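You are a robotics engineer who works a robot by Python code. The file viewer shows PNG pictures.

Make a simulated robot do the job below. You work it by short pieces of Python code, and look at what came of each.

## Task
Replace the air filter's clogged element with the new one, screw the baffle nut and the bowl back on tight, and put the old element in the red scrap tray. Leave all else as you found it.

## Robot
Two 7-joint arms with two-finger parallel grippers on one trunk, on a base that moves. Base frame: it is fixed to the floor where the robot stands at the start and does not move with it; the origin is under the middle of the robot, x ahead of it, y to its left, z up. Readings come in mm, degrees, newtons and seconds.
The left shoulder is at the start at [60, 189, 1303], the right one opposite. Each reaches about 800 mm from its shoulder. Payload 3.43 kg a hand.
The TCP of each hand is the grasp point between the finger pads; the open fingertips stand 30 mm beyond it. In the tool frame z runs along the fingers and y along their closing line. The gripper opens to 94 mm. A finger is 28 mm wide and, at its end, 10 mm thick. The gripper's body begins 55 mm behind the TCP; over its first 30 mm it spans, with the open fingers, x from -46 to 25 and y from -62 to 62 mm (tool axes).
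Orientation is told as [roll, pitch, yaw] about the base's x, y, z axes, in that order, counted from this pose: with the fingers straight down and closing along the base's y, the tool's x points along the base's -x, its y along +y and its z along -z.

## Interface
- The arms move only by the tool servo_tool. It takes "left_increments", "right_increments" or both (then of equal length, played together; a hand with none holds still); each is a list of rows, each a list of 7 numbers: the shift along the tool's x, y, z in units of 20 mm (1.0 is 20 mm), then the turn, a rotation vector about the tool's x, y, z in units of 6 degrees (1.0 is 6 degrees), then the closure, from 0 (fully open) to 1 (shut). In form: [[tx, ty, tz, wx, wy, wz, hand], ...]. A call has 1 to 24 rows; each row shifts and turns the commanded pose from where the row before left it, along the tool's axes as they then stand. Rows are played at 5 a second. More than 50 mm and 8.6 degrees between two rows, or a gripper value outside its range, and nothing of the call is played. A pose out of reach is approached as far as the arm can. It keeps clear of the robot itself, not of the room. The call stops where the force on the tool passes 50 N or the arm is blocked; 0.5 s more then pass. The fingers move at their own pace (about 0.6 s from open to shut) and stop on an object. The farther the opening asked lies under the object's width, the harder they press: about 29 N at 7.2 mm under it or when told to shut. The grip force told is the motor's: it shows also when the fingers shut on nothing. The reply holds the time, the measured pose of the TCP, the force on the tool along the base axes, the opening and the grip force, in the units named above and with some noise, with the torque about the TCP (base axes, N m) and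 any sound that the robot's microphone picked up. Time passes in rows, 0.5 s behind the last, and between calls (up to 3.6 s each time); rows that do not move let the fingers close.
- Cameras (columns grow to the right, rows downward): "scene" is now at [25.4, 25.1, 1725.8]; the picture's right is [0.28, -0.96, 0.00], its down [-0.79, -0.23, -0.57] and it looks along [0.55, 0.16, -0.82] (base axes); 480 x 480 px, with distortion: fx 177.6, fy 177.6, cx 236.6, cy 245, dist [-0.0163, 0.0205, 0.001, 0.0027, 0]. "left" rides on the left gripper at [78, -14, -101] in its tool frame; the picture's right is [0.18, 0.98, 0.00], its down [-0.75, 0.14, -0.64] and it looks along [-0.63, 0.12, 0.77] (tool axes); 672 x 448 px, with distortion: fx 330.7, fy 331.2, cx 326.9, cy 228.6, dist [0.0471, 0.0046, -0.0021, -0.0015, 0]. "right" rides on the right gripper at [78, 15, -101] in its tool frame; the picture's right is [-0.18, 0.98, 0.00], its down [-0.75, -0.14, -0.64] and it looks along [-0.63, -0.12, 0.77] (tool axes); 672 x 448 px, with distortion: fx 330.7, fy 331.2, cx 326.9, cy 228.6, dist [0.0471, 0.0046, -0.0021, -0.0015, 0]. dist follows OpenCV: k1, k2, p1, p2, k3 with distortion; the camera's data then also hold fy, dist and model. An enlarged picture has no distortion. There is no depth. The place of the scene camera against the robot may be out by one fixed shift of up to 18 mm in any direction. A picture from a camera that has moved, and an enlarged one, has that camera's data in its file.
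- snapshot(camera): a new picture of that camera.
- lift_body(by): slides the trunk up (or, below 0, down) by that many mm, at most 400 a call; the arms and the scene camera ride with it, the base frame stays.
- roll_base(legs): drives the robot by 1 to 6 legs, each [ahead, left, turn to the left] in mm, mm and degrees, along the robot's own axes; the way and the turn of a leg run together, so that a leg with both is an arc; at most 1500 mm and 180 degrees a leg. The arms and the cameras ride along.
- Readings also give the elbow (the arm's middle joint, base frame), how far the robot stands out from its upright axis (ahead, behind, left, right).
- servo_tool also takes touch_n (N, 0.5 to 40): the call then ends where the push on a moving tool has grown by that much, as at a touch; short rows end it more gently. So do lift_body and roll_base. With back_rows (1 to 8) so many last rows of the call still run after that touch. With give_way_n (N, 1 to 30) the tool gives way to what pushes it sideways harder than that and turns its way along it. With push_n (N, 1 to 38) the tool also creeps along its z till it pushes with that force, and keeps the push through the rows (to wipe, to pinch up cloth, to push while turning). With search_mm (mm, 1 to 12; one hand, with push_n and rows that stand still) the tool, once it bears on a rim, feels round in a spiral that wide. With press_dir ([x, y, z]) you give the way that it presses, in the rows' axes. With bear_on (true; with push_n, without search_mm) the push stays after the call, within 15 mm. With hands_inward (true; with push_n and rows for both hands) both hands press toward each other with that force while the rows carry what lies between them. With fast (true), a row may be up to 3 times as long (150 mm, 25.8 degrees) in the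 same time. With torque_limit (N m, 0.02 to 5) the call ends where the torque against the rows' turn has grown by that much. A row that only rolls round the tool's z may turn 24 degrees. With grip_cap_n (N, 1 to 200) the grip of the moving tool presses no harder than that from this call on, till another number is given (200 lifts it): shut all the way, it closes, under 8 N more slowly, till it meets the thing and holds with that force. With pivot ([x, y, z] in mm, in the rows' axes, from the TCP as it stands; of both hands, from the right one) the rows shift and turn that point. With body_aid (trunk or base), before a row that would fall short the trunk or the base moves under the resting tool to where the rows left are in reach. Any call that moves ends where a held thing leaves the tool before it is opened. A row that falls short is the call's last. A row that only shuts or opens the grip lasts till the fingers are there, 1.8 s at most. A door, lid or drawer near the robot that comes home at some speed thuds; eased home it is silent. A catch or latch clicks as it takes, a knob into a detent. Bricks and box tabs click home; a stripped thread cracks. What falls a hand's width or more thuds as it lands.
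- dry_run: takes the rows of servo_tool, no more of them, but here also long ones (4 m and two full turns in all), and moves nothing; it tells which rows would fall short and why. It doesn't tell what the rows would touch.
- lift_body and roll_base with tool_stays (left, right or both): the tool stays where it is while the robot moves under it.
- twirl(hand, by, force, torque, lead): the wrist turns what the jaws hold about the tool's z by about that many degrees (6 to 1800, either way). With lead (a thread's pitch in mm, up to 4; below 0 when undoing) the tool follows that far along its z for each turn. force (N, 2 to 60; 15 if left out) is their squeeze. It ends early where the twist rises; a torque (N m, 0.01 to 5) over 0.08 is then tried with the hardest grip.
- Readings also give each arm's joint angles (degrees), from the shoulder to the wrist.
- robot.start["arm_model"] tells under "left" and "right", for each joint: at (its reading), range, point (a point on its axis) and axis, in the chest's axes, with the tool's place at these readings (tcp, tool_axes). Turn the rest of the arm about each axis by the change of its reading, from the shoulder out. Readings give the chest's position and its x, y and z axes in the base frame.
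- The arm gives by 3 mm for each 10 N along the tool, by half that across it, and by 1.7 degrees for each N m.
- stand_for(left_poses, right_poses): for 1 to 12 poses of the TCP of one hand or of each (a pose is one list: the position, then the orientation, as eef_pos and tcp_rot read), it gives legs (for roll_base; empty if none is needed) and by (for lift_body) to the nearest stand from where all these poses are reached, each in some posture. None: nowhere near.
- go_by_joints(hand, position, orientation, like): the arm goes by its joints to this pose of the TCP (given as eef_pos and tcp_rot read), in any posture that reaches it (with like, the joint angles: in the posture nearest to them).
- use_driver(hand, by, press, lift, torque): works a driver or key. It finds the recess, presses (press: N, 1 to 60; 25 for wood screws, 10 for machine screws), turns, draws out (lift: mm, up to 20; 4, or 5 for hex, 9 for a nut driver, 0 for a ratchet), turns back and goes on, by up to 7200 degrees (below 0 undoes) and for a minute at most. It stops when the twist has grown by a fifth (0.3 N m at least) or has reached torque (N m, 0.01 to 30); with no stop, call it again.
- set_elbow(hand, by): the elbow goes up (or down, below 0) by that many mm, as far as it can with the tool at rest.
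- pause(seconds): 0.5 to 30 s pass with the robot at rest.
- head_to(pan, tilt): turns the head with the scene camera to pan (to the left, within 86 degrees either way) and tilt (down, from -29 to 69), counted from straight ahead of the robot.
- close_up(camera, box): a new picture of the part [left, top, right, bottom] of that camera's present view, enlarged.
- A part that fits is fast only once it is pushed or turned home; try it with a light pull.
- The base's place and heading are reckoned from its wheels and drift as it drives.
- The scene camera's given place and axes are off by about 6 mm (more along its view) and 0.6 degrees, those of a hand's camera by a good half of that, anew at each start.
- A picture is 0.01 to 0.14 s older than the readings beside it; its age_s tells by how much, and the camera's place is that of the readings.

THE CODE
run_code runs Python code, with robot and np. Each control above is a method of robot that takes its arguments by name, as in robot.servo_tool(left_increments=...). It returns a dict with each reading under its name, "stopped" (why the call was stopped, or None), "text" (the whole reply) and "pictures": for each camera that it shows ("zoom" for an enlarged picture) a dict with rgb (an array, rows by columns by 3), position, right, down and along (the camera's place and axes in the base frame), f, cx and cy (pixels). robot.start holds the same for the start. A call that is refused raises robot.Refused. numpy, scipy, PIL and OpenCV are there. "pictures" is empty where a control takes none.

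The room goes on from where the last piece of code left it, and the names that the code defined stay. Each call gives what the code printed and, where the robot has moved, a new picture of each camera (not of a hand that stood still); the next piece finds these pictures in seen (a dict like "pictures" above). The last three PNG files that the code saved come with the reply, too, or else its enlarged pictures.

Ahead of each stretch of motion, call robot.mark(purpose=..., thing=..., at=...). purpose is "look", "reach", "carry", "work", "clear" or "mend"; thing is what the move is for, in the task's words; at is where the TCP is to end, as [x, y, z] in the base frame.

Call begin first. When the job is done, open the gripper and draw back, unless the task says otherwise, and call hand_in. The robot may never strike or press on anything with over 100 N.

Request:
begin()

```text
The code runs in /workdir/runs/start0.
clock: 0.0
left_eef_pos: [430.4, 273.7, 1064.7]
left_tcp_rot: [0.0, 0.2, -0.1]
left_contact_force: [0.2, 0.5, -0.1]
left_ft_torque: [0.02, -0.02, 0.01]
left_opening: 94.0
left_finger_force: 0.0
left_joint angles: [12.8, 32.5, 21.5, 101.4, 0.0, 24.7, -12.8]
left_elbow: [290.1, 240.7, 1502.0]
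right_eef_pos: [343.2, -67.7, 1094.6]
right_tcp_rot: [0.0, 0.0, 0.1]
right_contact_force: [-0.9, 0.3, 0.5]
right_ft_torque: [0.01, -0.02, 0.02]
right_opening: 94.1
right_finger_force: 0.0
right_joint angles: [-23.1, 19.8, 23.2, 118.5, 0.0, 18.5, 23.2]
right_elbow: [233.5, -114.4, 1544.0]
trunk travel left (down, up): [-875.0, 115.0]
robot x, y, heading: [2.9, -2.2, -0.3]
stands out: [480.0, 230.0, 335.0, 274.0]
chest position: [2.0, -0.2, 1301.3]
chest axes: [[1.0, 0.0, -0.0016], [0.0, 1.0, -0.0006], [0.0016, 0.0006, 1.0]]
head pan, tilt: [16.2, 54.8]
at 0 s; pictures: scene, right, left
```

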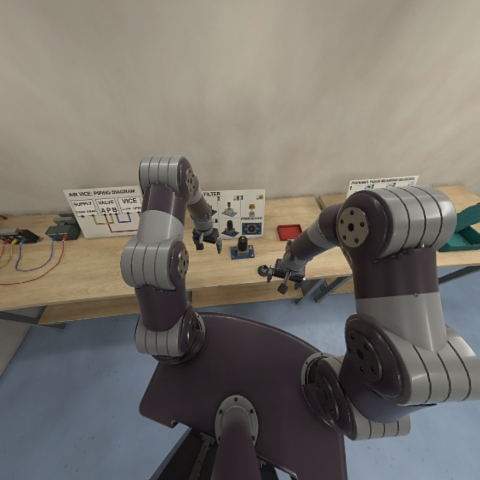

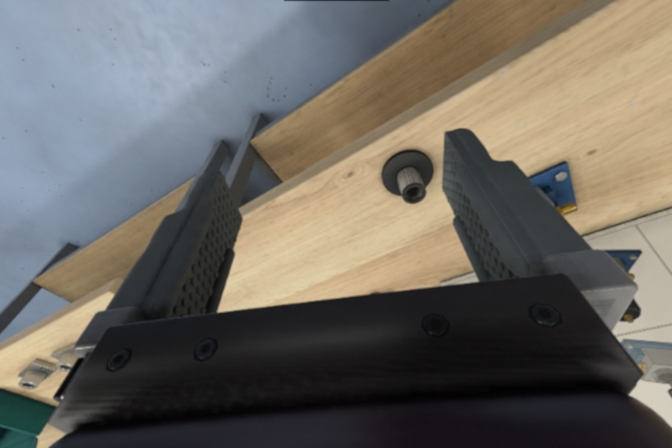

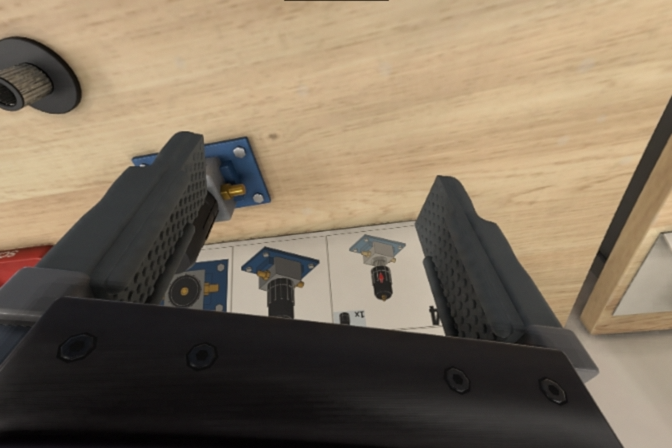

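```python
print(robot.start.keys())
print(robot.start['arm_model'])
for k,p in robot.start['pictures'].items(): print(k,{a:b for a,b in p.items() if a!='rgb'})
z1=robot.close_up('scene',[190,180,280,270])
z2=robot.close_up('scene',[220,215,310,305])
z3=robot.close_up('scene',[130,150,370,330])
```

```text
dict_keys(['stopped', 'text', 'clock', 'left_eef_pos', 'left_tcp_rot', 'left_contact_force', 'left_ft_torque', 'left_opening', 'left_finger_force', 'left_joint angles', 'left_elbow', 'right_eef_pos', 'right_tcp_rot', 'right_contact_force', 'right_ft_torque', 'right_opening', 'right_finger_force', 'right_joint angles', 'right_elbow', 'trunk travel left (down, up)', 'robot x, y, heading', 'stands out', 'chest position', 'chest axes', 'head pan, tilt', 'pictures', 'arm_model'])
{'left': {'at': [12.79, 32.47, 21.46, 101.38, 0.01, 24.66, -12.8], 'range': [[-129.0, 129.0], [-18.0, 155.0], [-26.0, 95.0], [2.0, 147.0], [-164.0, 164.0], [-115.0, 55.0], [-172.0, 172.0]], 'point': [[58.1, 188.1, -99.4], [57.9, 188.0, 0.6], [140.8, 206.8, 134.7], [285.8, 239.6, 200.4], [351.9, 254.7, 136.4], [427.0, 271.8, -30.6], [427.2, 271.8, -100.6]], 'axis': [[-0.0016, -0.0006, 1.0], [-0.2214, 0.9752, 0.0003], [-0.2214, 0.9752, 0.0003], [-0.2214, 0.9752, 0.0003], [-0.4088, -0.093, 0.9079], [-0.2215, 0.9752, 0.0002], [-0.0021, -0.0007, 1.0]], 'slides': [False, False, False, False, False, False, False], 'tcp': [427.5, 271.9, -235.6], 'tool_axes': [[-1.0, 0.0001, -0.0021], [0.0001, 1.0, 0.0007], [0.0021, 0.0007, -1.0]]}, 'right': {'at': [-23.12, 19.81, 23.2, 118.5, -0.05, 18.48, 23.16], 'range': [[-129.0, 129.0], [-18.0, 155.0], [-26.0, 95.0], [2.0, 147.0], [-164.0, 164.0], [-115.0, 55.0], [-172.0, 172.0]], 'point': [[58.1, -189.6, -99.6], [57.9, -189.7, 0.4], [107.2, -168.6, 149.8], [229.9, -116.2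, 242.5], [285.6, -92.5, 171.5], [339.5, -69.5, -2.8], [339.6, -69.4, -72.8]], 'axis': [[0.0016, 0.0006, -1.0], [-0.3926, 0.9197, 0.0], [-0.3926, 0.9197, 0.0], [-0.3926, 0.9197, 0.0], [0.2932, 0.1251, -0.9478], [-0.3933, 0.9194, -0.0003], [0.002, 0.0005, -1.0]], 'slides': [False, False, False, False, False, False, False], 'tcp': [339.9, -69.4, -207.8], 'tool_axes': [[-1.0, 0.0, -0.002], [0.0, 1.0, 0.0005], [0.002, 0.0005, -1.0]]}}
scene {'position': array([  25.4,   25.1, 1725.8]), 'right': array([ 2.787e-01, -9.604e-01,  2.000e-04]), 'down': array([-0.7857, -0.2281, -0.575 ]), 'along': array([ 0.5523,  0.1601, -0.8181]), 'f': 177.6, 'cx': 236.6, 'cy': 245.0, 'fy': 177.6, 'dist': array([-0.0163,  0.0205,  0.001 ,  0.0027,  0.    ]), 'model': 'radial', 'age_s': 0.029}
right {'position': array([ 266.3,  -53.8, 1193.8]), 'right': array([ 1.837e-01,  9.830e-01, -9.000e-04]), 'down': array([ 0.7538, -0.1404,  0.642 ]), 'along': array([ 0.6309, -0.1186, -0.7668]), 'f': 330.7, 'cx': 326.9, 'cy': 228.6, 'fy': 331.2, 'dist': array([ 0.0471,  0.0046, -0.0021, -0.0015,  0.    ]), 'model': 'radial', 'age_s': 0.03}
left {'position': array([ 353.8,  259.4, 1166.7]), 'right': array([-1.830e-01,  9.831e-01,  4.000e-04]), 'down': array([0.7551, 0.1402, 0.6404]), 'along': array([ 0.6295,  0.1175, -0.7681]), 'f': 330.7, 'cx': 326.9, 'cy': 228.6, 'fy': 331.2, 'dist': array([ 0.0471,  0.0046, -0.0021, -0.0015,  0.    ]), 'model': 'radial', 'age_s': 0.051}
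Traceback (most recent call last):
  File "code1", line 4, in <module>
    z1=robot.close_up('scene',[190,180,280,270])
TypeError: Robot.__getattr__.<locals>.call() takes 0 positional arguments but 2 were given
at 0 s; pictures: none, as the robot has not moved
```

```python
z1=robot.close_up(camera='scene',box=[190,180,280,270])
z2=robot.close_up(camera='scene',box=[220,215,310,305])
z3=robot.close_up(camera='scene',box=[130,150,370,330])
print(z1['text']); print({a:b for a,b in z1['pictures']['zoom'].items() if a!='rgb'}, z1['pictures']['zoom']['rgb'].shape)
```

```text
5.31 times; it has an f, cx and cy of its own
{'position': array([  25.4,   25.1, 1725.8]), 'right': array([ 2.787e-01, -9.604e-01,  2.000e-04]), 'down': array([-0.7857, -0.2281, -0.575 ]), 'along': array([ 0.5523,  0.1601, -0.8181]), 'f': 942.7, 'cx': 249.3, 'cy': 346.8, 'age_s': 0.029} (480, 480, 3)
at 0 s; pictures: 002_zoom.png, 003_zoom.png, 004_zoom.png
```

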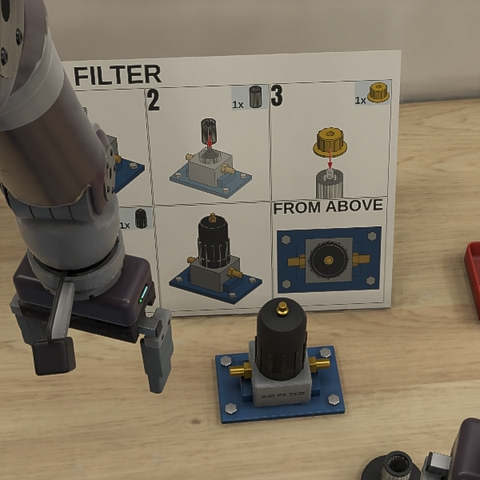

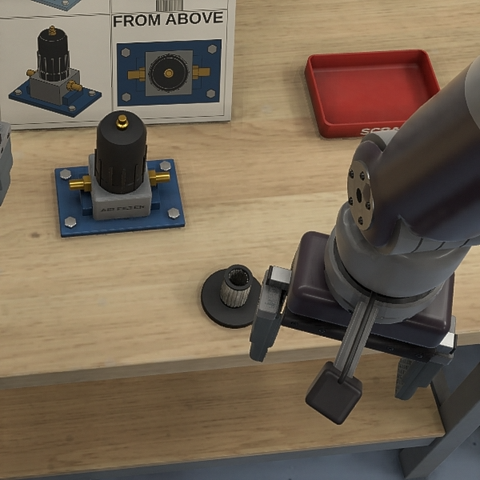

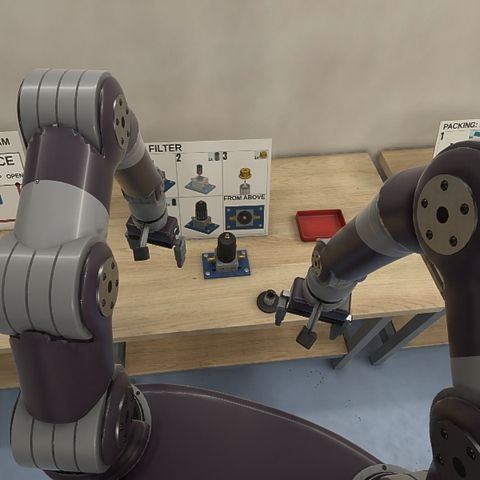

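```python
z1=robot.close_up(camera='scene',box=[222,226,262,266])
z2=robot.close_up(camera='scene',box=[215,190,270,245])
z3=robot.close_up(camera='left',box=[140,190,460,350])
```

```text
at 0 s; pictures: 005_zoom.png, 006_zoom.png, 007_zoom.png
```

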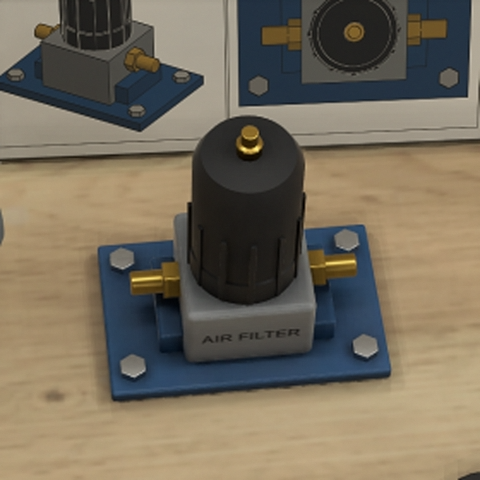

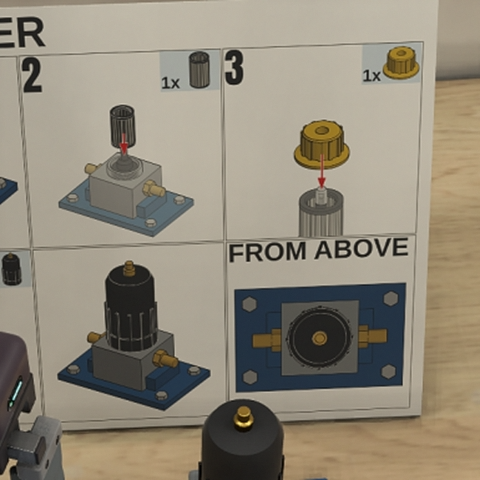

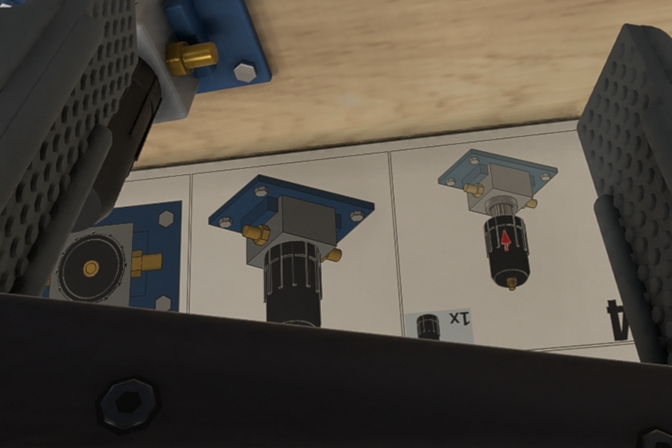

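```python
z4=robot.close_up(camera='right',box=[360,130,460,230])
z5=robot.close_up(camera='left',box=[0,10,130,140])
z6=robot.close_up(camera='left',box=[120,110,290,280])
```

```text
at 0 s; pictures: 008_zoom.png, 009_zoom.png, 010_zoom.png
```

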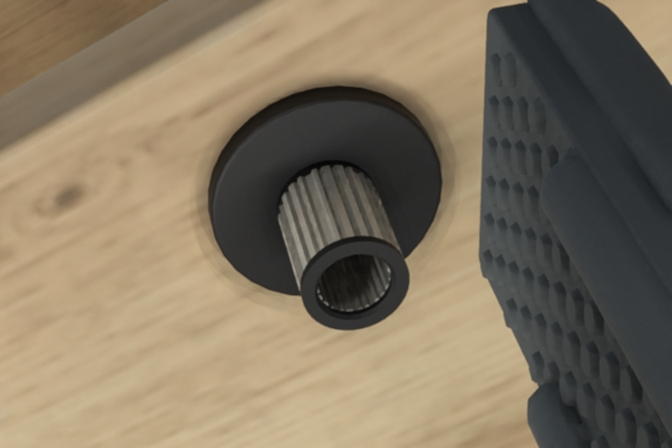

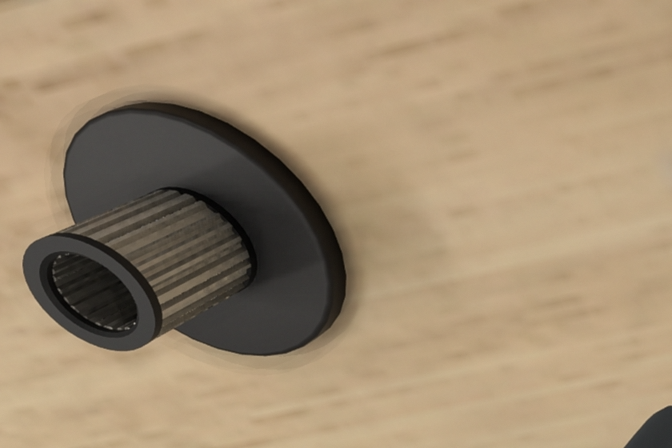

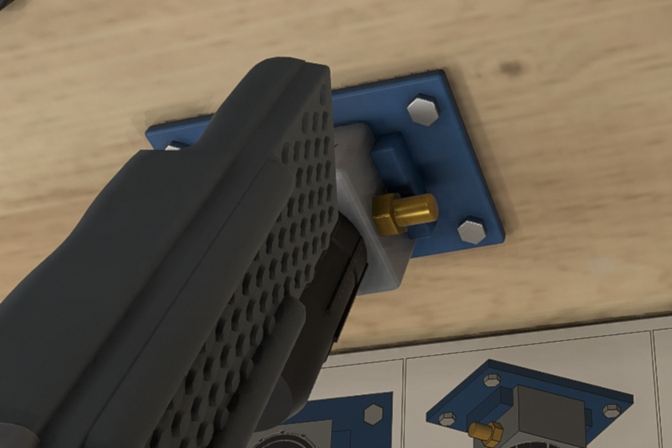

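```python
import cv2
from scipy.spatial.transform import Rotation as Rot
from PIL import Image
def P(r): 
    return r['pictures']['zoom'] if 'pictures' in r else r
def ray(p,u,v):
    p=P(p)
    fx=p['f']; fy=p.get('fy',fx)
    if 'dist' in p and p['dist'] is not None:
        K=np.array([[fx,0,p['cx']],[0,fy,p['cy']],[0,0,1.]])
        x,y=cv2.undistortPoints(np.array([[[u,v]]],float),K,np.array(p['dist'],float))[0,0]
    else: x,y=(u-p['cx'])/fx,(v-p['cy'])/fy
    d=np.array(p['along'])+x*np.array(p['right'])+y*np.array(p['down'])
    return np.array(p['position'],float),d/np.linalg.norm(d)
def proj(p,X):
    p=P(p); X=np.atleast_2d(X)-p['position']
    c=np.stack([X@p['right'],X@p['down'],X@p['along']],1)
    fx=p['f']; fy=p.get('fy',fx)
    K=np.array([[fx,0,p['cx']],[0,fy,p['cy']],[0,0,1.]])
    D=np.array(p['dist'],float) if 'dist' in p else np.zeros(5)
    return cv2.projectPoints(c,np.zeros(3),np.zeros(3),K,D)[0][:,0]
def tri(*rs):
    A=np.zeros((3,3));b=np.zeros(3)
    for o,d in rs:
        M=np.eye(3)-np.outer(d,d);A+=M;b+=M@o
    X=np.linalg.solve(A,b)
    return X.round(1),[round(float(np.linalg.norm(np.cross(X-o,d))),1) for o,d in rs]
def onz(r,z):
    o,d=r; return (o+d*(z-o[2])/d[2]).round(1)
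S0=robot.start['pictures']
zs=robot.close_up(camera='scene',box=[248,255,288,295])
zr=robot.close_up(camera='right',box=[510,140,660,290])
print('elem top',tri(ray(z4,355,284),ray(z5,92,292)))
print('near-left bolt',tri(ray(z1,133,367),ray(z6,422,109)), tri(ray(S0['right'],561,176),ray(z6,422,109)))
print('far-left bolt',tri(ray(z1,122,258),ray(z6,471,231)))
print('knot',tri(ray(z1,53,396),ray(z6,511,68)),tri(ray(S0['right'],591,152),ray(z6,511,68)))
```

```text
elem top (array([504.2,   7.1, 864.6]), [1.1, 1.1])
near-left bolt (array([539. , 196. , 834.3]), [2.1, 2.1]) (array([540.7, 194.8, 825. ]), [0.9, 0.9])
far-left bolt (array([599.2, 219.5, 832.5]), [3.0, 3.0])
knot (array([516.6, 230.1, 828.1]), [1.6, 1.6]) (array([521.4, 229.4, 811.9]), [1.1, 1.1])
at 0 s; pictures: 011_zoom.png, 012_zoom.png
```

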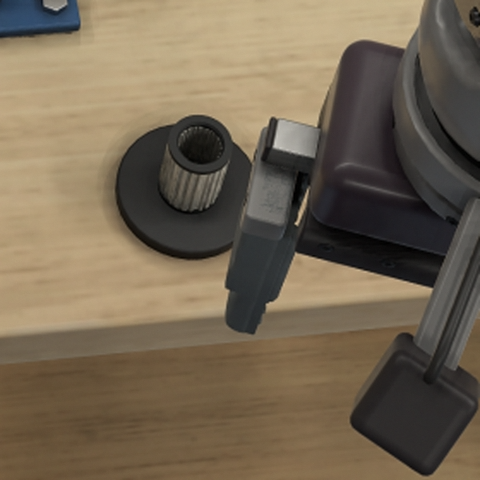

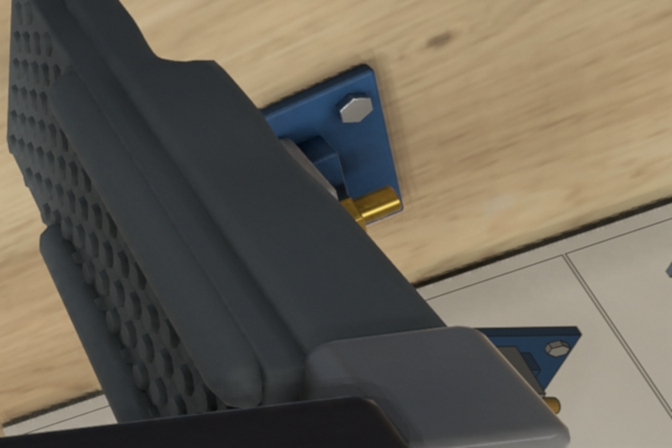

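```python
pts={'elem':(ray(z4,355,284),ray(z5,92,292),ray(zs,200,143)),
'bolt':(ray(zr,356,108),ray(z6,422,109),ray(z1,133,367)),
'knot':(ray(zr,440,40),ray(z6,511,68),ray(z1,53,396)),
'corner':(ray(zr,370,66),ray(z6,443,71),ray(z1,111,396)),
'port':(ray(zr,396,199),ray(z6,435,207),ray(z1,131,283))}
A=np.zeros((3,3));b=np.zeros(3)
for k,(a,c,s) in pts.items():
    X,e=tri(a,c); o,d=s; M=np.eye(3)-np.outer(d,d)
    print(k,X,e,(M@(X-o)).round(1))
    A+=M;b+=M@(X-o)
sh=np.linalg.solve(A+0.05*np.eye(3),b);print(sh)
def sray(p,u,v):
    o,d=ray(p,u,v); return o+sh,d
B=[onz(sray(z1,u,v),825) for u,v in [(133,367),(122,258),(346,239),(365,346)]]
print(B); C=np.mean(B,0); print(C)
for z in range(900,980,10): print(z,onz(sray(z1,249,133),z))
zt=robot.close_up(camera='scene',box=[270,215,315,260])
zw=robot.close_up(camera='scene',box=[180,200,340,320])
```

```text
elem [504.2   7.1 864.6] [1.1, 1.1] [-3.8  0.9 -2.2]
bolt [540.4 194.9 825.2] [1.0, 1.0] [-4.5 -2.3 -3.1]
knot [521.2 229.4 812.7] [0.9, 0.9] [-4.  -3.4 -2.9]
corner [526.2 201.5 816.2] [0.8, 0.8] [-4.8 -3.  -3.3]
port [572.  205.8 850.4] [0.8, 0.8] [-4.3 -1.5 -3. ]
[-0.93182431 -0.92660155 -8.61699351]
[array([540.9, 195.3, 825. ]), array([601.1, 219.3, 825. ]), array([644.2, 113. , 825. ]), array([584.3,  89. , 825. ])]
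[592.625 154.15  825.   ]
900 [639.8 165.3 900. ]
910 [632.3 163.6 910. ]
920 [624.8 161.8 920. ]
930 [617.2 160.1 930. ]
940 [609.7 158.4 940. ]
950 [602.2 156.6 950. ]
960 [594.6 154.9 960. ]
970 [587.1 153.2 970. ]
at 0 s; pictures: 013_zoom.png, 014_zoom.png
```

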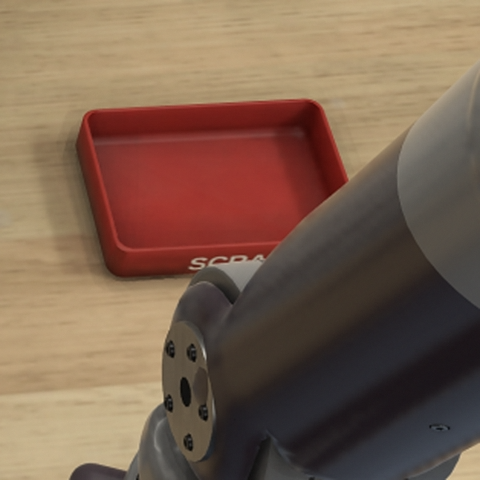

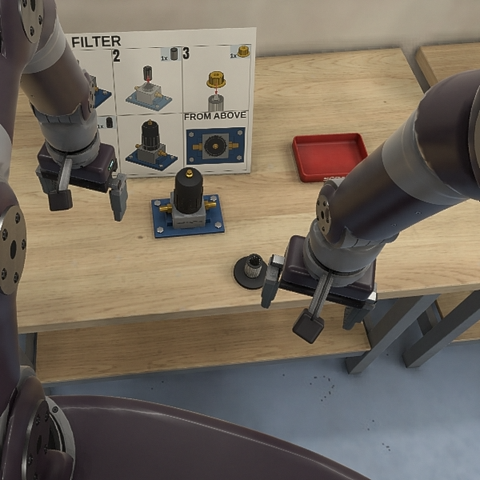

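```python
ex=(B[1]-B[0]+B[2]-B[3]);ex/=np.linalg.norm(ex);ey=np.array([-ex[1],ex[0],0]);print('yaw',np.degrees(np.arctan2(ex[1],ex[0])))
def on_plane(r,p0,n):
    o,d=r; return (o+d*((p0-o)@n)/(d@n)).round(1)
def loc(X): return np.array([(X-C)@ex,(X-C)@ey,X[2]]).round(1)
for nm,uv,off in [('block bottom',(186,360),-30),('block top',(184,322),-30),('block top r',(313,314),-30),('bowl rim',(251,302),-26),('rib top',(253,243),-27),('shoulder',(249,192),-25.5)]:
    print(nm,loc(on_plane(sray(z1,*uv),C+off*ex,ex)))
print('poster bottom',[loc(onz(sray(z1,*uv),812)) for uv in [(0,160),(479,137)]],[loc(onz(ray(z6,*uv),812)) for uv in [(340,354),(670,316)]])
print('poster br',loc(onz(sray(zw,251,174),812)))
for off in [130,150,170,190,210,230]: print('poster top right',off,loc(on_plane(sray(zw,256,28),C+off*ex,ex)))
print('tray',[onz(sray(zt,*uv),837) for uv in [(85,112),(318,100),(115,250)]],onz(sray(zt,112,276),812))
print('tray floor centre',onz(sray(zt,215,195),815))
print('bench edge',[onz(sray(zw,*uv),812) for uv in [(40,326),(250,305),(420,290)]])
print('disc',onz(ray(z4,325,195),818),onz(ray(z5,203,232),818))
print('elem top',[onz(ray(z4,*uv),864.6) for uv in [(301,284),(409,284),(316,284),(392,284)]])
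print(robot.stand_for(left_poses=[[593,154,1040,0,0,22],[593,154,880,0,0,22],[530,290,865,0,0,22]],right_poses=[[593,154,880,0,0,22],[504,7,855,0,0,22],[710,-20,860,0,0,22],[593,154,980,0,0,22]])['text'])
```

```text
yaw 21.784957001660246
block bottom [-30.   31.  822.9]
block top [-30.1  32.1 857.7]
block top r [-30.  -30.3 855.3]
bowl rim [-2.600e+01 -4.000e-01  8.642e+02]
rib top [-2.700e+01  3.000e-01  9.153e+02]
shoulder [-25.5   3.  953.3]
poster bottom [array([110. , 116.1, 812. ]), array([ 100.4, -139.9,  812. ])] [array([103.5, -45.3, 812. ]), array([112. , 136.9, 812. ])]
poster br [  95.2 -148.8  812. ]
poster top right 130 [ 130.  -119.5 1163. ]
poster top right 150 [ 150.  -125.5 1147.3]
poster top right 170 [ 169.9 -131.4 1131.6]
poster top right 190 [ 190.  -137.4 1115.9]
poster top right 210 [ 210.  -143.2 1100.2]
poster top right 230 [ 230.  -149.2 1084.5]
tray [array([845. , -20.3, 837. ]), array([ 895. , -157.2,  837. ]), array([743.5, -53.1, 837. ])] [744.  -56.3 812. ]
tray floor centre [ 820.6 -107.7  815. ]
bench edge [array([298.5, 344.3, 812. ]), array([441.4,  -5.3, 812. ]), array([ 558.1, -301.1,  812. ])]
disc [503.6   7.8 818. ] [504.8   4.9 818. ]
elem top [array([500.3,  -6.9, 864.6]), array([505.5,  21.2, 864.6]), array([501. ,  -3. , 864.6]), array([504.7,  16.7, 864.6])]
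legs: [[150.0, 0.0, 0.0], [0.0, 0.0, 15.0]]
by: -100.0
at 0 s; pictures: scene
```

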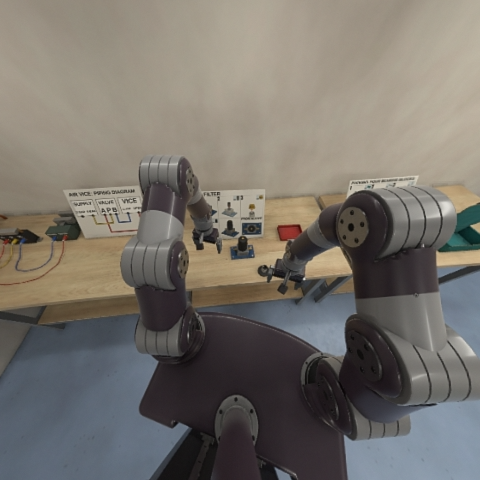

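```python
r=robot.stand_for(left_poses=[[593,154,1050,0,0,22],[593,154,880,0,0,22],[490,250,865,0,0,22]],right_poses=[[593,154,880,0,0,22],[504,7,855,0,0,22],[812,-100,855,0,0,22],[593,154,980,0,0,22]])
print(r['text'])
print('shelf edge',[[loc(onz(sray(zw,*uv),z)) for uv in [(40,380),(340,355)]] for z in (150,250,350)])
print('foot',loc(onz(sray(zw,360,372),0)))
zb=robot.close_up(camera='scene',box=[120,300,380,480])
```

```text
legs: [[225.0, -75.0, 0.0], [0.0, 0.0, 30.0]]
by: -100.0
shelf edge [[array([-93.8, 421.9, 150. ]), array([-107. , -462.2,  150. ])], [array([-124.5,  400.7,  250. ]), array([-137., -427.,  250.])], [array([-155.2,  379.6,  350. ]), array([-166.9, -391.8,  350. ])]]
foot [-122.  -563.4    0. ]
at 0 s; pictures: scene, 018_zoom.png
```

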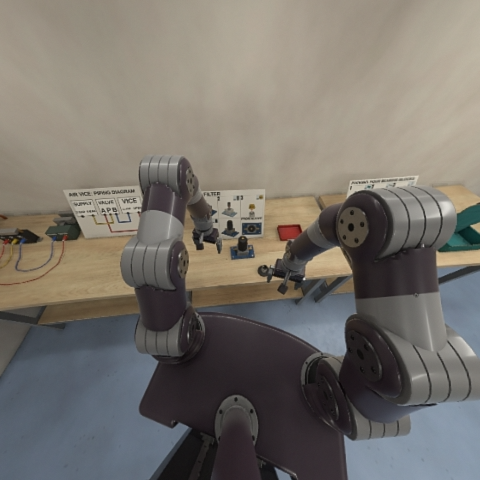

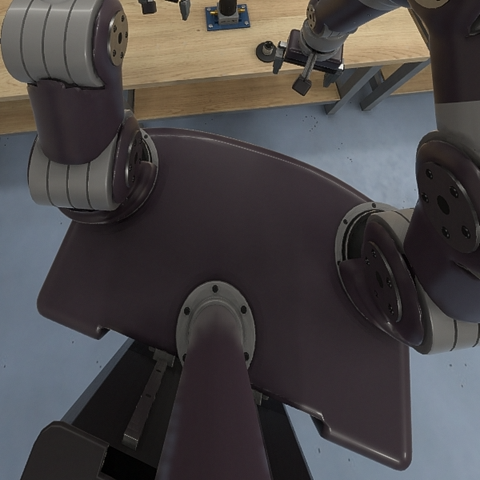

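```python
robot.mark(purpose='reach',thing='bowl',at=[593,154,1020])
r=robot.roll_base(legs=[[160,-82,23]])
print(r['text'])
r=robot.lift_body(by=-100,tool_stays='left')
print(r['text'])
```

```text
clock: 2.0
left_eef_pos: [474.4, 368.3, 1063.7]
left_tcp_rot: [-0.1, 0.2, 22.2]
left_contact_force: [-0.1, -0.5, -0.2]
left_ft_torque: [0.03, 0.05, 0.0]
left_opening: 94.0
left_finger_force: 0.1
left_joint angles: [12.8, 32.6, 21.4, 101.2, 0.0, 24.8, -12.8]
left_elbow: [352.0, 281.3, 1501.2]
right_eef_pos: [522.3, 17.6, 1093.0]
right_tcp_rot: [-0.2, 0.2, 22.3]
right_contact_force: [-0.5, -0.4, 0.4]
right_ft_torque: [-0.02, -0.05, 0.0]
right_opening: 94.1
right_finger_force: 0.0
right_joint angles: [-23.1, 19.9, 23.1, 118.4, 0.0, 18.7, 23.2]
right_elbow: [438.2, -66.4, 1545.1]
trunk travel left (down, up): [-875.0, 115.0]
robot x, y, heading: [173.3, -48.6, 22.2]
stands out: [482.0, 247.0, 335.0, 274.0]
chest position: [179.3, -47.5, 1302.3]
chest axes: [[0.926, 0.3775, -0.0029], [-0.3775, 0.926, -0.0004], [0.0026, 0.0015, 1.0]]
head pan, tilt: [16.2, 54.8]
clock: 4.3
left_eef_pos: [472.5, 368.3, 1065.2]
left_tcp_rot: [-0.1, 0.1, 22.2]
left_contact_force: [-0.1, 0.0, 0.0]
left_ft_torque: [-0.01, -0.02, 0.01]
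left_opening: 94.0
left_finger_force: 0.1
left_joint angles: [12.8, 20.6, 17.0, 102.9, 0.0, 39.5, -12.9]
left_elbow: [307.6, 253.3, 1457.2]
right_eef_pos: [521.9, 18.6, 993.7]
right_tcp_rot: [-0.2, 0.1, 22.3]
right_contact_force: [-0.3, 0.3, -0.4]
right_ft_torque: [-0.04, 0.05, -0.02]
right_opening: 94.1
right_finger_force: 0.0
right_joint angles: [-23.1, 19.7, 24.0, 117.8, -0.1, 18.5, 23.1]
right_elbow: [437.3, -67.3, 1446.2]
trunk travel left (down, up): [-775.0, 215.0]
robot x, y, heading: [173.3, -48.6, 22.2]
stands out: [481.0, 247.0, 336.0, 274.0]
chest position: [178.0, -47.7, 1203.6]
chest axes: [[0.926, 0.3775, -0.0015], [-0.3775, 0.926, -0.0007], [0.0011, 0.0012, 1.0]]
head pan, tilt: [16.2, 54.8]
at 4 s; pictures: scene, right, left
```

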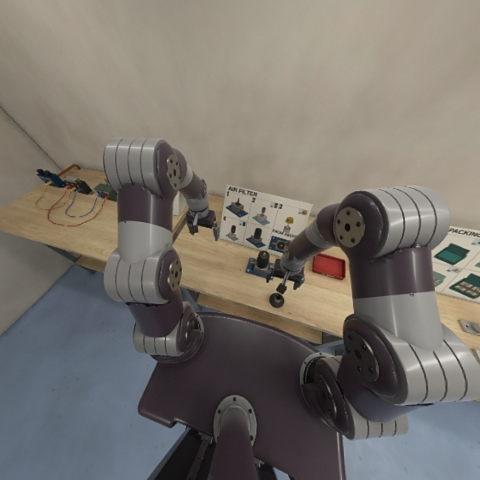

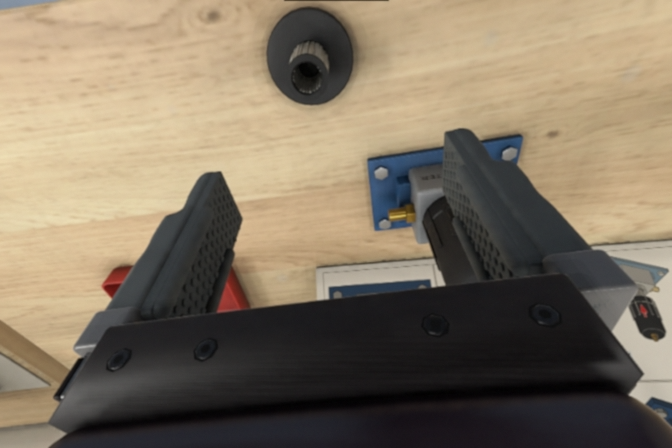

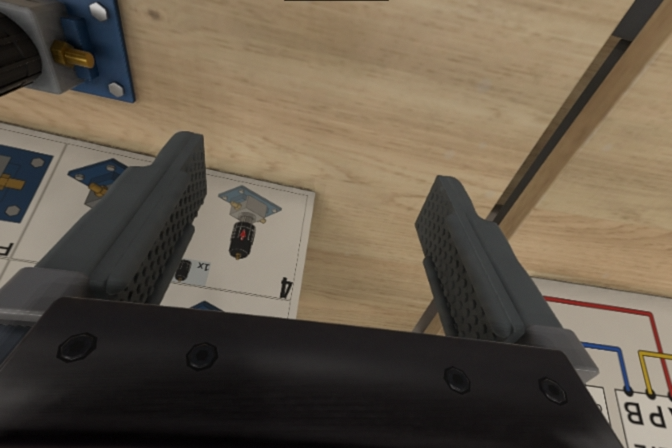

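```python
S1=dict(seen)
a1=robot.close_up(camera='right',box=[355,120,535,240])
a2=robot.close_up(camera='left',box=[0,0,180,120])
a3=robot.close_up(camera='scene',box=[238,240,298,300])
```

```text
at 4 s; pictures: 023_zoom.png, 024_zoom.png, 025_zoom.png
```

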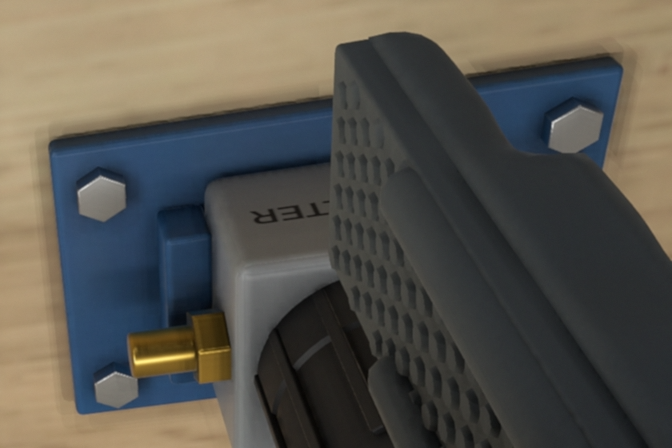

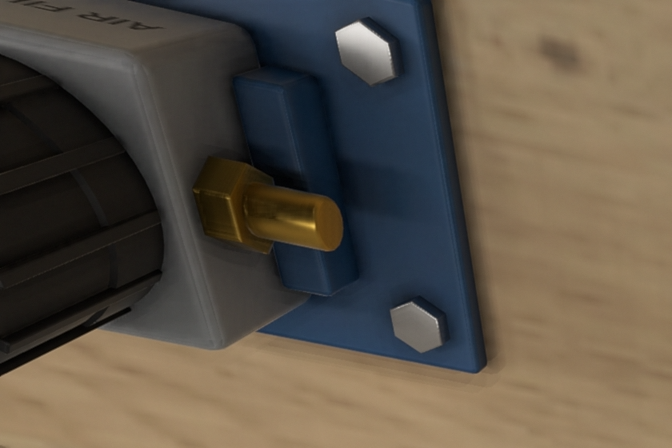

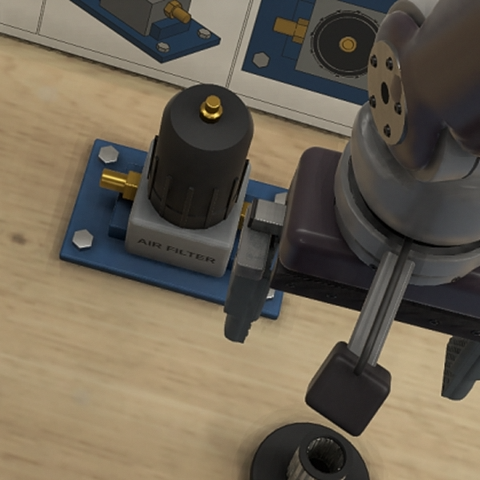

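```python
print('NL',tri(ray(a1,575,127),ray(a2,363,53)))
print('knot',tri(ray(S1['right'],553,133),ray(a2,560,52)))
print('corner',tri(ray(a1,620,64),ray(S1['left'],113,-1)))
for z in (822,825,828):
    NR,FR,NL=[onz(ray(a1,*uv),z) for uv in [(101,197),(116,387),(575,127)]]
    NL2,FL=[onz(ray(a2,*uv),z) for uv in [(363,53),(415,326)]]
    print(z,NR,FR,NL,NL2,FL,'C right',(FR+NL)/2,np.linalg.norm(NL-NR),np.linalg.norm(FR-NR),np.linalg.norm(FL-NL2))
print('scene',[onz(sray(a3,*uv),825) for uv in [(82,239),(108,154)]],[onz(sray(a3,212,102),z) for z in (950,955,960,965)])
print('tip',tri(sray(a3,212,102),sray(z1,249,133)))
print('elem',tri(ray(S1['right'],309,75),sray(a3,325,456)),onz(ray(S1['right'],309,75),864))
```

```text
NL (array([550.7, 188.6, 822.5]), [0.9, 0.9])
knot (array([530.7, 223.5, 809.5]), [0.5, 0.5])
corner (array([536.4, 194.9, 815.7]), [1.0, 1.0])
822 [591.2  83.1 822. ] [648.9 105.7 822. ] [549.9 188.6 822. ] [551.9 188.3 822. ] [611.  211.4 822. ] C right [599.4  147.15 822.  ] 113.29580751289964 61.968136973770584 63.45407788314319
825 [589.6  82.2 825. ] [646.6 104.6 825. ] [548.8 186.6 825. ] [550.7 189.5 825. ] [609.2 212.4 825. ] C right [597.7 145.6 825. ] 112.08925015361645 61.24344862922074 62.822448217177914
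828 [588.   81.3 828. ] [644.4 103.4 828. ] [547.6 184.5 828. ] [549.4 190.7 828. ] [607.5 213.4 828. ] C right [596.   143.95 828.  ] 110.82598973165094 60.57532500944586 62.37707912366532
scene [array([544.4, 190.5, 825. ]), array([604.2, 213.5, 825. ])] [array([602.4, 151.3, 950. ]), array([599.3, 150.1, 955. ]), array([596.2, 148.8, 960. ]), array([593.1, 147.6, 965. ])]
tip (array([618.4, 159. , 926.3]), [2.0, 2.0])
elem (array([521.2,   2.4, 820.4]), [0.6, 0.6]) [509.    2.8 864. ]
at 4 s; pictures: none, as the robot has not moved
```

```python
R0=np.diag([-1.,1,-1])
ST={'r':r}
def RM(rpy): return Rot.from_euler('xyz',rpy,degrees=True).as_matrix()@R0
def pose(h,r=None):
    r=r or ST['r']; return np.array(r[h+'_eef_pos'],float),RM(r[h+'_tcp_rot'])
GR={'left':0.,'right':0.}
def clo(w): return float(np.clip(1-w/94.,0,1))
def brief(r,hands=('left','right')):
    ST['r']=r
    print('t',r['clock'],'stopped:',r['stopped'])
    for h in hands:
        print(h,r[h+'_eef_pos'],r[h+'_tcp_rot'],'F',r[h+'_contact_force'],'T',r[h+'_ft_torque'],'open',r[h+'_opening'],r[h+'_finger_force'],'J',r[h+'_joint angles'])
    known=('clock','left_','right_','trunk','robot x','stands','chest','head')
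    ex_=[l for l in r['text'].split('\n') if not l.startswith(known)]
    if ex_: print('  >>',ex_)
    return r
def plan(h,wps,rpy=None,g=None,n=None,step=30.,blend=25.,rfrac=1.0,gfrac=(0,1),start=None):
    """rows for a smooth path through the waypoints; the turn and the grip change on the way"""
    p0,Ra=start or pose(h)
    Rb=Ra if rpy is None else RM(rpy)
    pts=[p0]+[np.array(w,float) for w in wps]
    poly=[pts[0]]
    for i in range(1,len(pts)-1):
        a,b,c=pts[i-1],pts[i],pts[i+1]
        la,lc=np.linalg.norm(a-b),np.linalg.norm(c-b)
        d=min(blend,la*0.5,lc*0.5)
        s,e=b+(a-b)/la*d,b+(c-b)/lc*d
        poly+=[(1-t)**2*s+2*t*(1-t)*b+t*t*e for t in np.linspace(0,1,9)]
    poly.append(pts[-1]); poly=np.array(poly)
    L=np.r_[0,np.cumsum(np.linalg.norm(np.diff(poly,axis=0),axis=1))+1e-9*np.arange(1,len(poly))]
    rv=Rot.from_matrix(Ra.T@Rb).as_rotvec()
    if n is None: n=int(max(2,np.ceil(L[-1]/step*1.3),np.ceil(np.degrees(np.linalg.norm(rv))/7.5*1.3/rfrac)))
    n=min(n,24)
    t=(np.arange(n)+0.5)/n; v=np.minimum(1,np.minimum(t,1-t)/0.22+0.1); s=np.r_[0,np.cumsum(v)]/v.sum()
    g0=GR[h]; g1=g0 if g is None else g
    rows=[];pp,Rp=p0,Ra
    for k in range(1,n+1):
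        p=np.array([np.interp(s[k]*L[-1],L,poly[:,j]) for j in range(3)])
        Rk=Ra@Rot.from_rotvec(rv*min(1,s[k]/rfrac)).as_matrix()
        gg=g0+(g1-g0)*np.clip((k/n-gfrac[0])/(gfrac[1]-gfrac[0]),0,1)
        rows.append([*(Rp.T@(p-pp)/20),*(np.degrees(Rot.from_matrix(Rp.T@Rk).as_rotvec())/6),float(gg)])
        pp,Rp=p,Rk
    return [[float(x) for x in rw] for rw in rows]
def still(h,n=1,g=None): return [[0,0,0,0,0,0,GR[h] if g is None else g] for _ in range(n)]
def go(left=None,right=None,**kw):
    a={}
    if left and right:
        n=max(len(left),len(right))
        left=left+[[0,0,0,0,0,0,left[-1][6]]]*(n-len(left)); right=right+[[0,0,0,0,0,0,right[-1][6]]]*(n-len(right))
    if left: a['left_increments']=left; GR['left']=left[-1][6]
    if right: a['right_increments']=right; GR['right']=right[-1][6]
    return brief(robot.servo_tool(**a,**kw),[h for h,x in (('left',left),('right',right)) if x])
AX=np.array([600.5,147.3,0]); YAW=22.
def W(a,b,z): return AX+a*ex+b*ey+np.array([0,0,z])
Lr=plan('left',[W(0,0,1010)],[0,0,YAW],n=11)
Rr=plan('right',[W(-70,-245,1020)],[0,0,YAW],n=8)
print(robot.dry_run(left_increments=Lr)['text'])
robot.mark(purpose='reach',thing='bowl',at=list(W(0,0,1010)))
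r=go(Lr,Rr)
```

```text
every row is in reach
t 7.6 stopped: None
left [600.0, 145.9, 1010.5] [0.0, 0.1, 22.2] F [-0.5, 0.1, 0.1] T [-0.01, -0.01, -0.02] open 94.0 0.1 J [-22.7, 35.5, 16.8, 88.4, 0.1, 39.3, 22.6]
right [622.7, -107.4, 1019.2] [0.1, 0.1, 21.7] F [0.3, 0.0, -0.2] T [0.01, -0.02, 0.0] open 94.1 0.0 J [6.0, 19.5, 20.8, 113.6, 0.4, 26.2, -5.8]
  >> ["left joints allow a turn about the tool's z of: [190.0, -150.0]", "right joints allow a turn about the tool's z of: [170.0, -160.0]"]
at 8 s; pictures: scene, right, left
```

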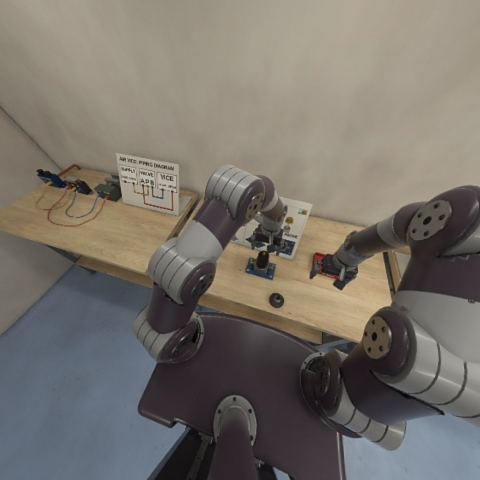

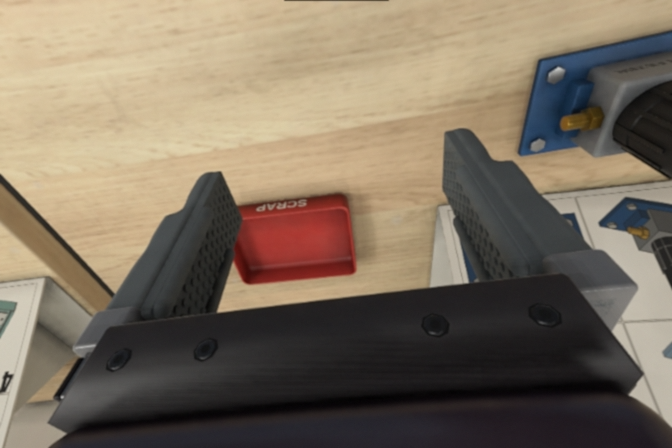

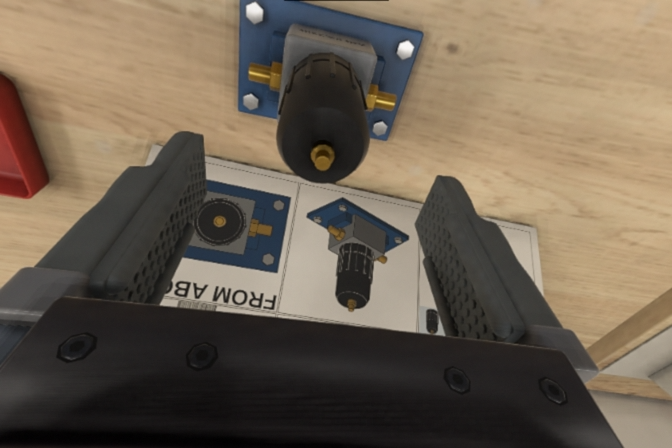

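```python
S2=dict(seen)
b1=robot.close_up(camera='left',box=[180,0,480,200])
b2=robot.close_up(camera='right',box=[477,40,672,170])
b3=robot.close_up(camera='scene',box=[235,225,295,285])
```

```text
at 8 s; pictures: 029_zoom.png, 030_zoom.png, 031_zoom.png
```

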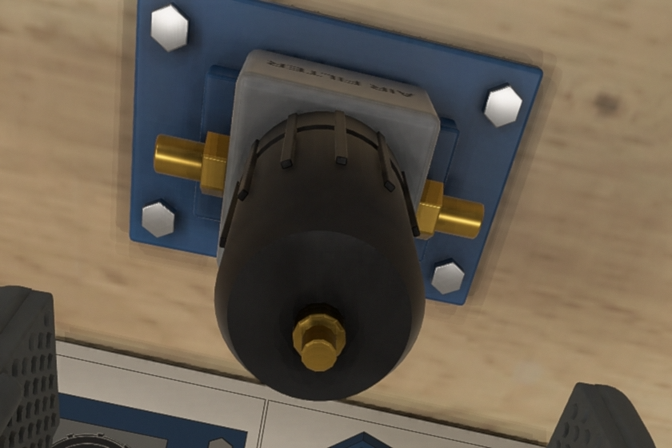

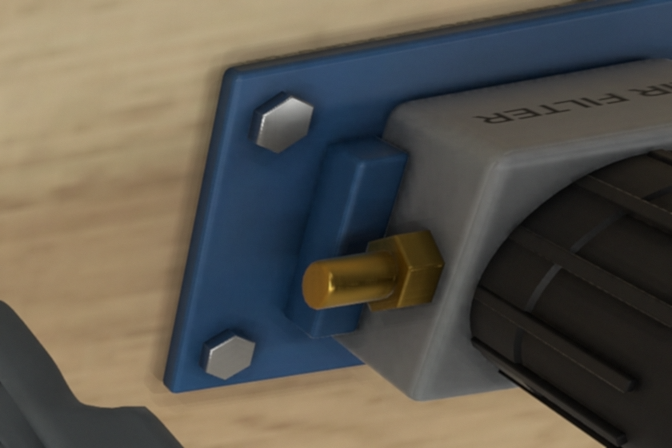

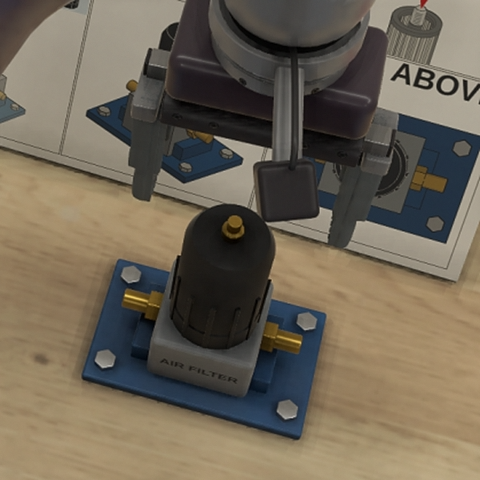

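```python
print('L-L NL',tri(ray(a2,363,53),ray(b1,503,106)),'FL',tri(ray(a2,415,326),ray(b1,448,277)))
print('R-R NR',tri(ray(a1,101,197),ray(b2,283,123)),'FR',tri(ray(a1,116,387),ray(b2,229,356)))
print('L-R NR',tri(ray(b1,169,28),ray(b2,283,123)),'FR',tri(ray(b1,158,220),ray(b2,229,356)))
for z in (820,822,824):
    Bq=[onz(ray(b1,*uv),z) for uv in [(169,28),(158,220),(448,277),(503,106)]]
    print(z,np.mean(Bq,0),Bq)
for z in (945,950,955,960): print('tip',onz(ray(b1,319,355),z))
Bs=[onz(sray(b3,*uv),822) for uv in [(105,358),(131,274),(306,321),(287,410)]];print(np.mean(Bs,0),[onz(sray(b3,235,221),z) for z in (945,950,955,960)])
def tool2w(h,X,r=None):
    p,R=pose(h,r); return p+np.atleast_2d(X)@R.T
def overlay(p,sets,fn,scale=1):
    im=np.ascontiguousarray(P(p)['rgb']).copy()
    if scale!=1: im=cv2.resize(im,None,fx=scale,fy=scale,interpolation=cv2.INTER_CUBIC)
    for X,col in sets:
        for u,v in proj(p,np.array(X,float)):
            cv2.circle(im,(int(round(((u+.5)*scale-.5)*16)),int(round(((v+.5)*scale-.5)*16))),20,col,-1,cv2.LINE_AA,4)
    Image.fromarray(im).save(fn)
def circ(c,rad,z,n=48): return [[c[0]+rad*np.cos(t),c[1]+rad*np.sin(t),z] for t in np.linspace(0,2*np.pi,n,endpoint=False)]
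f1=robot.close_up(camera='left',box=[120,110,510,370])
tips=[[x,y,z] for y in (-47,47) for x in (-14,-7,0,7,14) for z in (30,15,0,-15,-30)]
overlay(f1,[(tool2w('left',tips),(255,0,0))],'f1.png',2)
f2=robot.close_up(camera='right',box=[144,110,534,370])
overlay(f2,[(tool2w('right',tips),(255,0,0))],'f2.png',2)
```

```text
L-L NL (array([551.7, 188.3, 822.1]), [0.2, 0.2]) FL (array([611.2, 211.2, 821.5]), [0.2, 0.2])
R-R NR (array([592.6,  83.8, 819. ]), [0.3, 0.3]) FR (array([651.5, 107.1, 818.6]), [0.1, 0.1])
L-R NR (array([592.2,  80. , 824.3]), [0.6, 0.6]) FR (array([650.6, 102.9, 824.7]), [1.2, 1.2])
820 [602.625 145.775 820.   ] [array([593.7,  79.7, 820. ]), array([653.8, 103. , 820. ]), array([611.4, 211.7, 820. ]), array([551.6, 188.7, 820. ])]
822 [602.15 145.5  822.  ] [array([593.3,  79.9, 822. ]), array([653., 103., 822.]), array([610.8, 210.9, 822. ]), array([551.5, 188.2, 822. ])]
824 [601.7 145.2 824. ] [array([592.9,  80. , 824. ]), array([652.2, 103. , 824. ]), array([610.3, 210.2, 824. ]), array([551.4, 187.6, 824. ])]
tip [611.3 150.9 945. ]
tip [608.9 149.5 950. ]
tip [606.6 148.1 955. ]
tip [604.3 146.6 960. ]
[596.55  148.875 822.   ] [array([606.3, 152.4, 945. ]), array([603.3, 151.1, 950. ]), array([600.2, 149.9, 955. ]), array([597.1, 148.6, 960. ])]
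at 8 s; pictures: f1.png, f2.png
```

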